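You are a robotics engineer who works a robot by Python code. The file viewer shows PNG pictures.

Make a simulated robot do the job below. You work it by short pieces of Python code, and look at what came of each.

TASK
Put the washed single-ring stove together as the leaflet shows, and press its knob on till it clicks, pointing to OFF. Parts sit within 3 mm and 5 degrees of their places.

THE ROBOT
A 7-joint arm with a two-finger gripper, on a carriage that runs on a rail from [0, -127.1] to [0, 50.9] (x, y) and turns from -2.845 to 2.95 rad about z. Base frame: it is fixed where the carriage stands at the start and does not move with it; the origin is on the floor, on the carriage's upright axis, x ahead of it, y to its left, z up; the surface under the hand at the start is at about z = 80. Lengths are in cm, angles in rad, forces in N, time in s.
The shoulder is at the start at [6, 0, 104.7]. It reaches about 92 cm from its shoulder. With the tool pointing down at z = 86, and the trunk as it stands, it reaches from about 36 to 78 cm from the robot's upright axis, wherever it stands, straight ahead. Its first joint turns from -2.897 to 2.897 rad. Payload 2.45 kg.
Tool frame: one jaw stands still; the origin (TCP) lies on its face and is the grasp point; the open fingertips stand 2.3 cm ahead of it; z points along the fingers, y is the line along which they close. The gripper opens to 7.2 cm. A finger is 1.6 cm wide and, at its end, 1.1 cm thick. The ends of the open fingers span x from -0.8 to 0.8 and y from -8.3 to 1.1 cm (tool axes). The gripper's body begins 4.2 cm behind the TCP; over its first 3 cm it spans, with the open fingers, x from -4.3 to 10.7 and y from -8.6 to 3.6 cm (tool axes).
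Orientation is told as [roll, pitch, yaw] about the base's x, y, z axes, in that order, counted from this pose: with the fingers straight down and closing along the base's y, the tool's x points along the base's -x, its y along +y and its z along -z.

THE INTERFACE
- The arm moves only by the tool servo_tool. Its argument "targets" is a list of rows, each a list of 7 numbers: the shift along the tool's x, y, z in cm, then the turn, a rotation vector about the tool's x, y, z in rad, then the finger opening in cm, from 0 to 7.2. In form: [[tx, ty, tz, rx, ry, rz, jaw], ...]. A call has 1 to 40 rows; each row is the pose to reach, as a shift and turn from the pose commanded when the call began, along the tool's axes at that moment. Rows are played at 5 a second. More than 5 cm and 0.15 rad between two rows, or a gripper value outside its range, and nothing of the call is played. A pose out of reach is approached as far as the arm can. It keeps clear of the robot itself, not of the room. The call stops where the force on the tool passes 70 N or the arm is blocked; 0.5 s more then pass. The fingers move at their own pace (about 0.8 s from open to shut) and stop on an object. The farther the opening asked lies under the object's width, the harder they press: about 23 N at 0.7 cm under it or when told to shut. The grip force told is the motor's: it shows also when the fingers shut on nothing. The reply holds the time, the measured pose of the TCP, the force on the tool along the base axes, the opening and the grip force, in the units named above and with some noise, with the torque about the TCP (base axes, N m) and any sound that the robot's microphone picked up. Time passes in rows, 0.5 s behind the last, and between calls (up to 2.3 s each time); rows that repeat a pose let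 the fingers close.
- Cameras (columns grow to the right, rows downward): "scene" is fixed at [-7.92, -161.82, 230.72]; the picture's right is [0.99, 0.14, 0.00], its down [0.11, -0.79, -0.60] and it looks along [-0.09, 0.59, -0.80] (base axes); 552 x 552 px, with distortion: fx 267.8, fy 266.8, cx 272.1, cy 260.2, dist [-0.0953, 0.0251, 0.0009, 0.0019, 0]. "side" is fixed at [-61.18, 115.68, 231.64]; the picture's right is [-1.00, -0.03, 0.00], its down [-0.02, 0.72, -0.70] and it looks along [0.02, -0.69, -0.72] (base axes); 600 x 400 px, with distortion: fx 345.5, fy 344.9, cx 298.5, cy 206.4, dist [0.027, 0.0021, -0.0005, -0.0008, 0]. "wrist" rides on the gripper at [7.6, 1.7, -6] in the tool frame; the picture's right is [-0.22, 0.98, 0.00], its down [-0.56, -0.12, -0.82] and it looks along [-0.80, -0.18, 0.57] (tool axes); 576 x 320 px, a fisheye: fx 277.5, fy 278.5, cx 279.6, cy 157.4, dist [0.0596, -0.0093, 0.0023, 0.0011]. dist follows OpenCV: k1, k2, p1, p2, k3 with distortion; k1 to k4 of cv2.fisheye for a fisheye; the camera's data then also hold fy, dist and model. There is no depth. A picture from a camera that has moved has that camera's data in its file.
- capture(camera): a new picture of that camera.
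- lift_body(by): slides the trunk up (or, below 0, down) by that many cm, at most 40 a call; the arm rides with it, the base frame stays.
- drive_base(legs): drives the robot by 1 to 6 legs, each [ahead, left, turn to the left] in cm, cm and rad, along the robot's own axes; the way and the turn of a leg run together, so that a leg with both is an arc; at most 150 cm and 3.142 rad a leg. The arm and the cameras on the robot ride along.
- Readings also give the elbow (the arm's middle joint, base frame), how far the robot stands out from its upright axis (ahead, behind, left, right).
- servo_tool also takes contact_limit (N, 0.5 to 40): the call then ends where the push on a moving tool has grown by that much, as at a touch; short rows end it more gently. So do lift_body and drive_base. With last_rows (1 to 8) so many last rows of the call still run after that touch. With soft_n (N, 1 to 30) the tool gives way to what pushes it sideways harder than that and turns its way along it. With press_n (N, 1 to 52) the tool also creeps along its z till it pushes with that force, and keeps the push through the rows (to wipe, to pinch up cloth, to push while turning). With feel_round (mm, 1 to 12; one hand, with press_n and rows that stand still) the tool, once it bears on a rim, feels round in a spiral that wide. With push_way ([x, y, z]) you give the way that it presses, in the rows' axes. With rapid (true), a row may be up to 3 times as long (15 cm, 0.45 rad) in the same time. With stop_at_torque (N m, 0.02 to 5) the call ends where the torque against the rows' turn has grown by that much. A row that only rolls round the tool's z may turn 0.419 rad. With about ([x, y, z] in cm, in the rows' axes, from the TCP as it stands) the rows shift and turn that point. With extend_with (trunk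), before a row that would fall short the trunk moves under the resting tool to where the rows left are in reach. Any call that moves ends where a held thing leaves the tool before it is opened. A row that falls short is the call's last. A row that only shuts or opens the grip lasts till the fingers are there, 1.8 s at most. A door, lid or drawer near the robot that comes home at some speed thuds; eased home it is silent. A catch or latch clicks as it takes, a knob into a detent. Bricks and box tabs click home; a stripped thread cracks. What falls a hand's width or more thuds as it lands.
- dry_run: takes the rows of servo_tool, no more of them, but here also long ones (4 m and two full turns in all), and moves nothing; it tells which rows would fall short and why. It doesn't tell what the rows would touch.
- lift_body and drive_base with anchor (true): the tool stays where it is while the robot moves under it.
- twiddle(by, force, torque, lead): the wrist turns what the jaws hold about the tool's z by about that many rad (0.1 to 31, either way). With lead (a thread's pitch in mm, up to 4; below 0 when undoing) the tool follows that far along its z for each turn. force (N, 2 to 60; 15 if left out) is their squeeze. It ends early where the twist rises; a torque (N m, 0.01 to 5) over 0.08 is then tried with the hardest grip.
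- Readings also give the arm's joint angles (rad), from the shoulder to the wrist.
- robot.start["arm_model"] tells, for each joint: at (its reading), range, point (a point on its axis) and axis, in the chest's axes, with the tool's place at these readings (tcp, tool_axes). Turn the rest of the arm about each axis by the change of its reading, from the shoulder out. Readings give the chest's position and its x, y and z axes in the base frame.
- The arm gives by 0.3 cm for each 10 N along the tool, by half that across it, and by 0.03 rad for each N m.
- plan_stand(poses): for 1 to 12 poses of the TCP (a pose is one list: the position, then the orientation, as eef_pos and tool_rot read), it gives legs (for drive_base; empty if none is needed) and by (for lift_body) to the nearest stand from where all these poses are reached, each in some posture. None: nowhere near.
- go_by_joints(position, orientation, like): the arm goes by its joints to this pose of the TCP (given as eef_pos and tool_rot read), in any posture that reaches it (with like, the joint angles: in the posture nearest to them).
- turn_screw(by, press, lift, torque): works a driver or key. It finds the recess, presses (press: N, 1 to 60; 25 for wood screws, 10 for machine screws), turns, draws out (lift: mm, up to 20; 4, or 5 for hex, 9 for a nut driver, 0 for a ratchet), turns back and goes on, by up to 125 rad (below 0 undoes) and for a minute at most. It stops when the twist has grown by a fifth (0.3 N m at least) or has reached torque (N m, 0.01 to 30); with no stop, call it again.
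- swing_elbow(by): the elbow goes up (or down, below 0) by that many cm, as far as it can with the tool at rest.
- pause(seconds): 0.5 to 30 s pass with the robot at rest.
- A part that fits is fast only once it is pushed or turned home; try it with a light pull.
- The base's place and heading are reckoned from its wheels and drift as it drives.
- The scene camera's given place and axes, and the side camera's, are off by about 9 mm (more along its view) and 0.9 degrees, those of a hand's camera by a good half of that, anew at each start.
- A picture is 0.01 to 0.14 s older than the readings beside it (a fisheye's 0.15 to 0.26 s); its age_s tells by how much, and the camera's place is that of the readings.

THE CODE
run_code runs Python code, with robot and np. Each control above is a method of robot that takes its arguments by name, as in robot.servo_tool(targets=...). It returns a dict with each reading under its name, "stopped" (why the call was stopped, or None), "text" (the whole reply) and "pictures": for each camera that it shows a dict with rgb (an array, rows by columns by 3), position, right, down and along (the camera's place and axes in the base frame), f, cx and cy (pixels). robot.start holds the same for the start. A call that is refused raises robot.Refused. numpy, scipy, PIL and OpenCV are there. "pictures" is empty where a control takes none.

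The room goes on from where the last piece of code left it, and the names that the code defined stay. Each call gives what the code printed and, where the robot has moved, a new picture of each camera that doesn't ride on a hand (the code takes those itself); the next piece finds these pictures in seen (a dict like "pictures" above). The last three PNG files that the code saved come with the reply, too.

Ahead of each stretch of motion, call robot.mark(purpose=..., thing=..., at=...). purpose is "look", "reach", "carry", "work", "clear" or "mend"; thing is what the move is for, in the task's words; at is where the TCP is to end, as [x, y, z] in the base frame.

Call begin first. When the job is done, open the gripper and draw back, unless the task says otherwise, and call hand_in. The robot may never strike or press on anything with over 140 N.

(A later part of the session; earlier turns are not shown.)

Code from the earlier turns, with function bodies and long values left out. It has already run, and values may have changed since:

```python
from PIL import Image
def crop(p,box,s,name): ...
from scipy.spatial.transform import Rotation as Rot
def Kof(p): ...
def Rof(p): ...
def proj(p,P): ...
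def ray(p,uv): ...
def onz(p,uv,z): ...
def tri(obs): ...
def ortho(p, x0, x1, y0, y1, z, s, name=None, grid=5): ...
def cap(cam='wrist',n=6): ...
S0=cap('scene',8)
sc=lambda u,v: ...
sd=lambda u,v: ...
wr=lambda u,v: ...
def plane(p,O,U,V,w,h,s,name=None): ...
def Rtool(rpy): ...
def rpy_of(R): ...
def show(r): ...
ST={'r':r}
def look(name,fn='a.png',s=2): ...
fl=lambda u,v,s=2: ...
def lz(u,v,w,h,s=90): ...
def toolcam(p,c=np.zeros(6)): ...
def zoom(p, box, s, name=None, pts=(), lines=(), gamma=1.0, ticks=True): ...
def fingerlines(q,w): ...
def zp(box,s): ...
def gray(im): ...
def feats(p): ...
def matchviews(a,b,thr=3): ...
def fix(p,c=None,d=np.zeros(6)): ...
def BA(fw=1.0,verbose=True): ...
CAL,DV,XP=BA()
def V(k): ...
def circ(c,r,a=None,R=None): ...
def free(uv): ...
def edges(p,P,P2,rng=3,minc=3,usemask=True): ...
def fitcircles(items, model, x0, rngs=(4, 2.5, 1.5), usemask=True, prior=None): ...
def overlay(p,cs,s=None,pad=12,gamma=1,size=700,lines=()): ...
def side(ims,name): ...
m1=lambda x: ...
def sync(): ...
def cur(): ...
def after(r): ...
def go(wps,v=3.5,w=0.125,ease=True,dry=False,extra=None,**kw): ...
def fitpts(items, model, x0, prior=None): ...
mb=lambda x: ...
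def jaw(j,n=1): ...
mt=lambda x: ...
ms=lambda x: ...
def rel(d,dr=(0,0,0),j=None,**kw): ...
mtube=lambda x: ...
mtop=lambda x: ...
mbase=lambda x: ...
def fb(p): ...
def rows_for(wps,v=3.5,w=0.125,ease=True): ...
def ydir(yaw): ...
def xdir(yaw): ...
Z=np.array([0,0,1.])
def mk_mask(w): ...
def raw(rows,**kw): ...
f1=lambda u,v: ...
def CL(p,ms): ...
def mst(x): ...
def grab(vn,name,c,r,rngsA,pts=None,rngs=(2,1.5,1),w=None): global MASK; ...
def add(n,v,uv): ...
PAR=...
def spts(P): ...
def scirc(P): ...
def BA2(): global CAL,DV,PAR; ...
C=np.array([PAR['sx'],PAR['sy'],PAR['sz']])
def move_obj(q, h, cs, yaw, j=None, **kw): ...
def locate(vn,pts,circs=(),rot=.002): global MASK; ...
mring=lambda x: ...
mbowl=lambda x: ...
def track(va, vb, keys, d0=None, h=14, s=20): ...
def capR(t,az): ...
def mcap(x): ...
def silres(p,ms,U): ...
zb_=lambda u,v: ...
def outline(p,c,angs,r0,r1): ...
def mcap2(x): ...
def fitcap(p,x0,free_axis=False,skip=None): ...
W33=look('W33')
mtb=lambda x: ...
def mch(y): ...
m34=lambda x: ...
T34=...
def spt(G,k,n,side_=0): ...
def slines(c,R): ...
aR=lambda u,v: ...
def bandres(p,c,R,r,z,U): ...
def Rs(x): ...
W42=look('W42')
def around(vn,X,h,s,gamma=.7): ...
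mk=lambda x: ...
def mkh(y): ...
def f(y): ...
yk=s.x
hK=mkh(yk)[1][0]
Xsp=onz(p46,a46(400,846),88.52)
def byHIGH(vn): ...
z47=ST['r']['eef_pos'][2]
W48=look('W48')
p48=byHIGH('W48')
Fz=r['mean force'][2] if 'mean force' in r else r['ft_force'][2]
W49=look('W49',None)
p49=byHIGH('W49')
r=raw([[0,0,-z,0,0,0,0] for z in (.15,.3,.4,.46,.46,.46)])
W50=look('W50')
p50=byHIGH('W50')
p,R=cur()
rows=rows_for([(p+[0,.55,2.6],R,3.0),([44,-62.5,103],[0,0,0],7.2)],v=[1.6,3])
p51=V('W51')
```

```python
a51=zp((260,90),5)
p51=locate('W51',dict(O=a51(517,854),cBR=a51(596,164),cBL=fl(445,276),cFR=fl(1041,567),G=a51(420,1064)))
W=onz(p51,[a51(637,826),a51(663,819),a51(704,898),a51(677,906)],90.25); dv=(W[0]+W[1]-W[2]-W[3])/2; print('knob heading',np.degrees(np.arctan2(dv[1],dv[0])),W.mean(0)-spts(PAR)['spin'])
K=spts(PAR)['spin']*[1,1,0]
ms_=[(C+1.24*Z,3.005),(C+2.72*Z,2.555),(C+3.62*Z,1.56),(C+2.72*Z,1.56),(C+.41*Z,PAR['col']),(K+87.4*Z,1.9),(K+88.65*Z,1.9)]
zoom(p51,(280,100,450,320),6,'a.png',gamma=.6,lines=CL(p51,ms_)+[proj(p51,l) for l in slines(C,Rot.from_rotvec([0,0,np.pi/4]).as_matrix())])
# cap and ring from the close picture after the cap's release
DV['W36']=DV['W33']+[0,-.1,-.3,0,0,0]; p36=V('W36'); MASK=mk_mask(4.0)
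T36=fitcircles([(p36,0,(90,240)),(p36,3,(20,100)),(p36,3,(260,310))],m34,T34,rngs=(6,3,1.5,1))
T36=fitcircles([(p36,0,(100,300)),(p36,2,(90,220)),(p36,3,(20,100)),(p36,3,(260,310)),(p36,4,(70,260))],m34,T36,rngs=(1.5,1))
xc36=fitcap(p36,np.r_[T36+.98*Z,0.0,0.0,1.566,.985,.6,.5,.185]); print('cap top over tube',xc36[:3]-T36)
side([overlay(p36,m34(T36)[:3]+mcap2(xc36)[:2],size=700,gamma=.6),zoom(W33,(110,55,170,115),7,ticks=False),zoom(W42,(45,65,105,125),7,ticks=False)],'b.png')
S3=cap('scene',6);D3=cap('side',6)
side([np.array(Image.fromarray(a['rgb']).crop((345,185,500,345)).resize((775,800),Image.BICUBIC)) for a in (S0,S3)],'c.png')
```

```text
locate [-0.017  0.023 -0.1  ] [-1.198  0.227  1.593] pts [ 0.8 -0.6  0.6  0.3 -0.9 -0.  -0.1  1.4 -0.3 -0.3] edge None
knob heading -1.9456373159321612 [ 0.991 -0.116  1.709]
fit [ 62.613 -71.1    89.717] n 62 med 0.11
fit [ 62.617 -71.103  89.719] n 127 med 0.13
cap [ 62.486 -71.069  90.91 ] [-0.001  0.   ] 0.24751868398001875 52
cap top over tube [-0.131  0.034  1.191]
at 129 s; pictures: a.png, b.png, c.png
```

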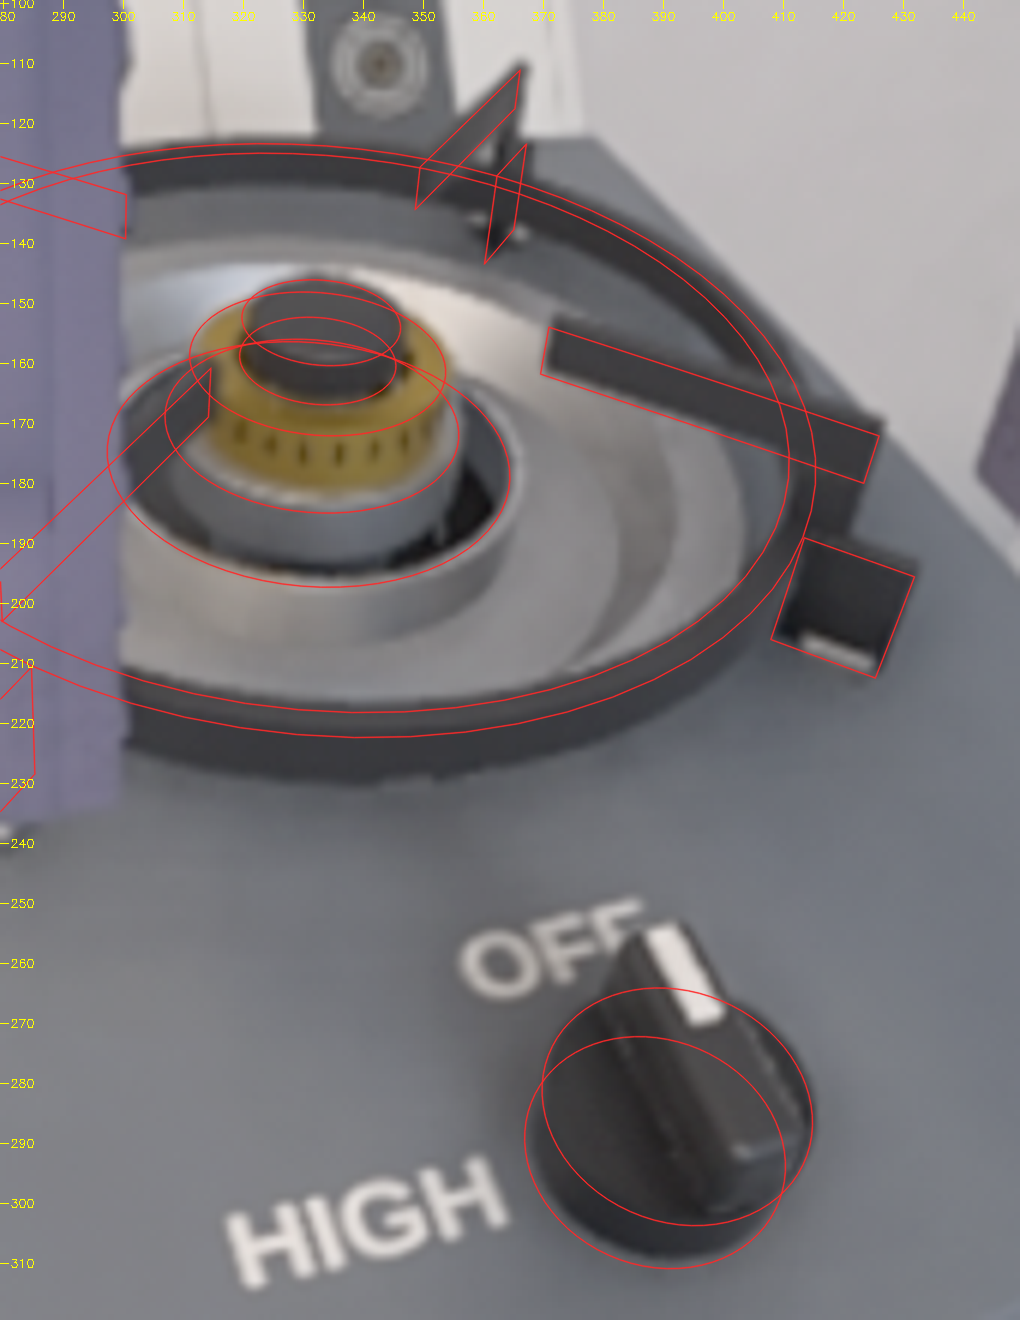

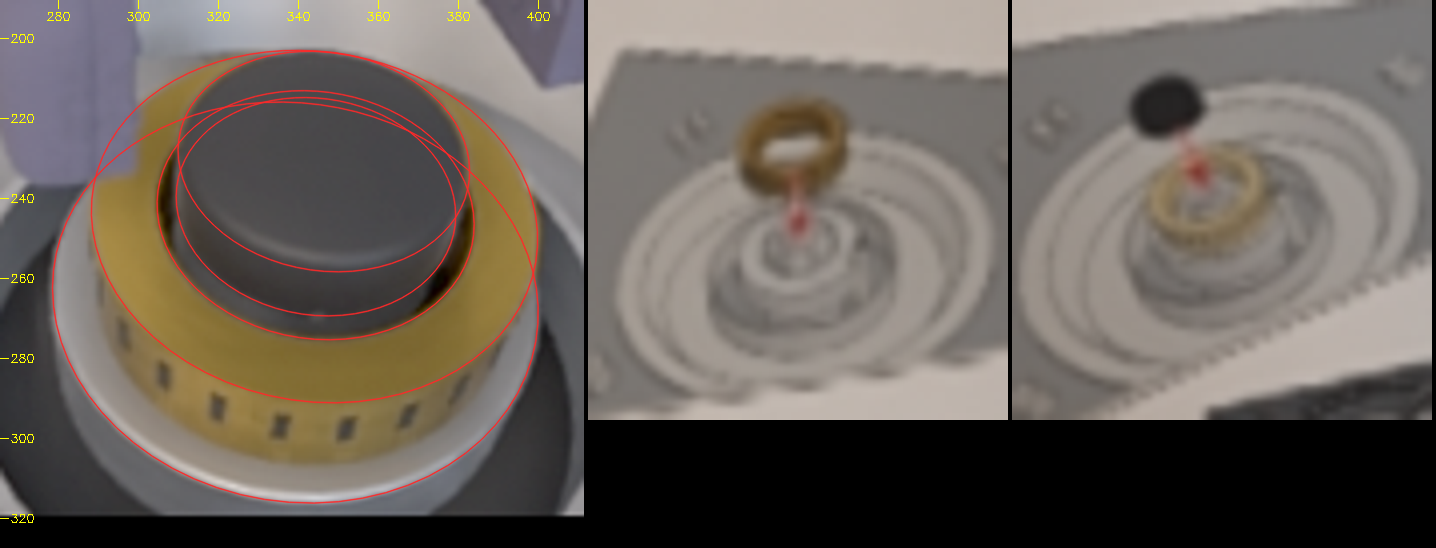

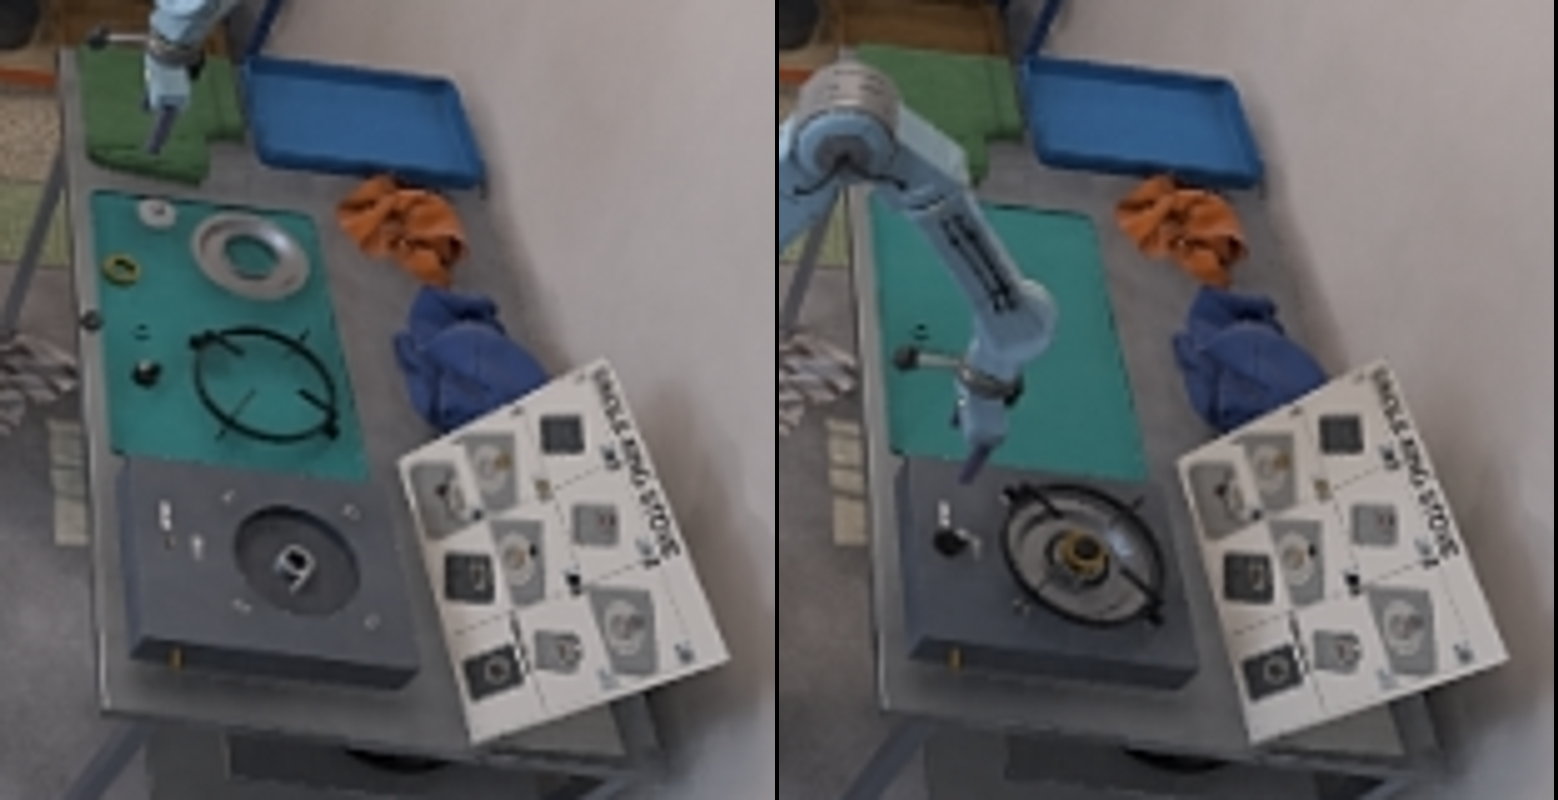

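Request:
hand_in()

```text
Handed in.
```

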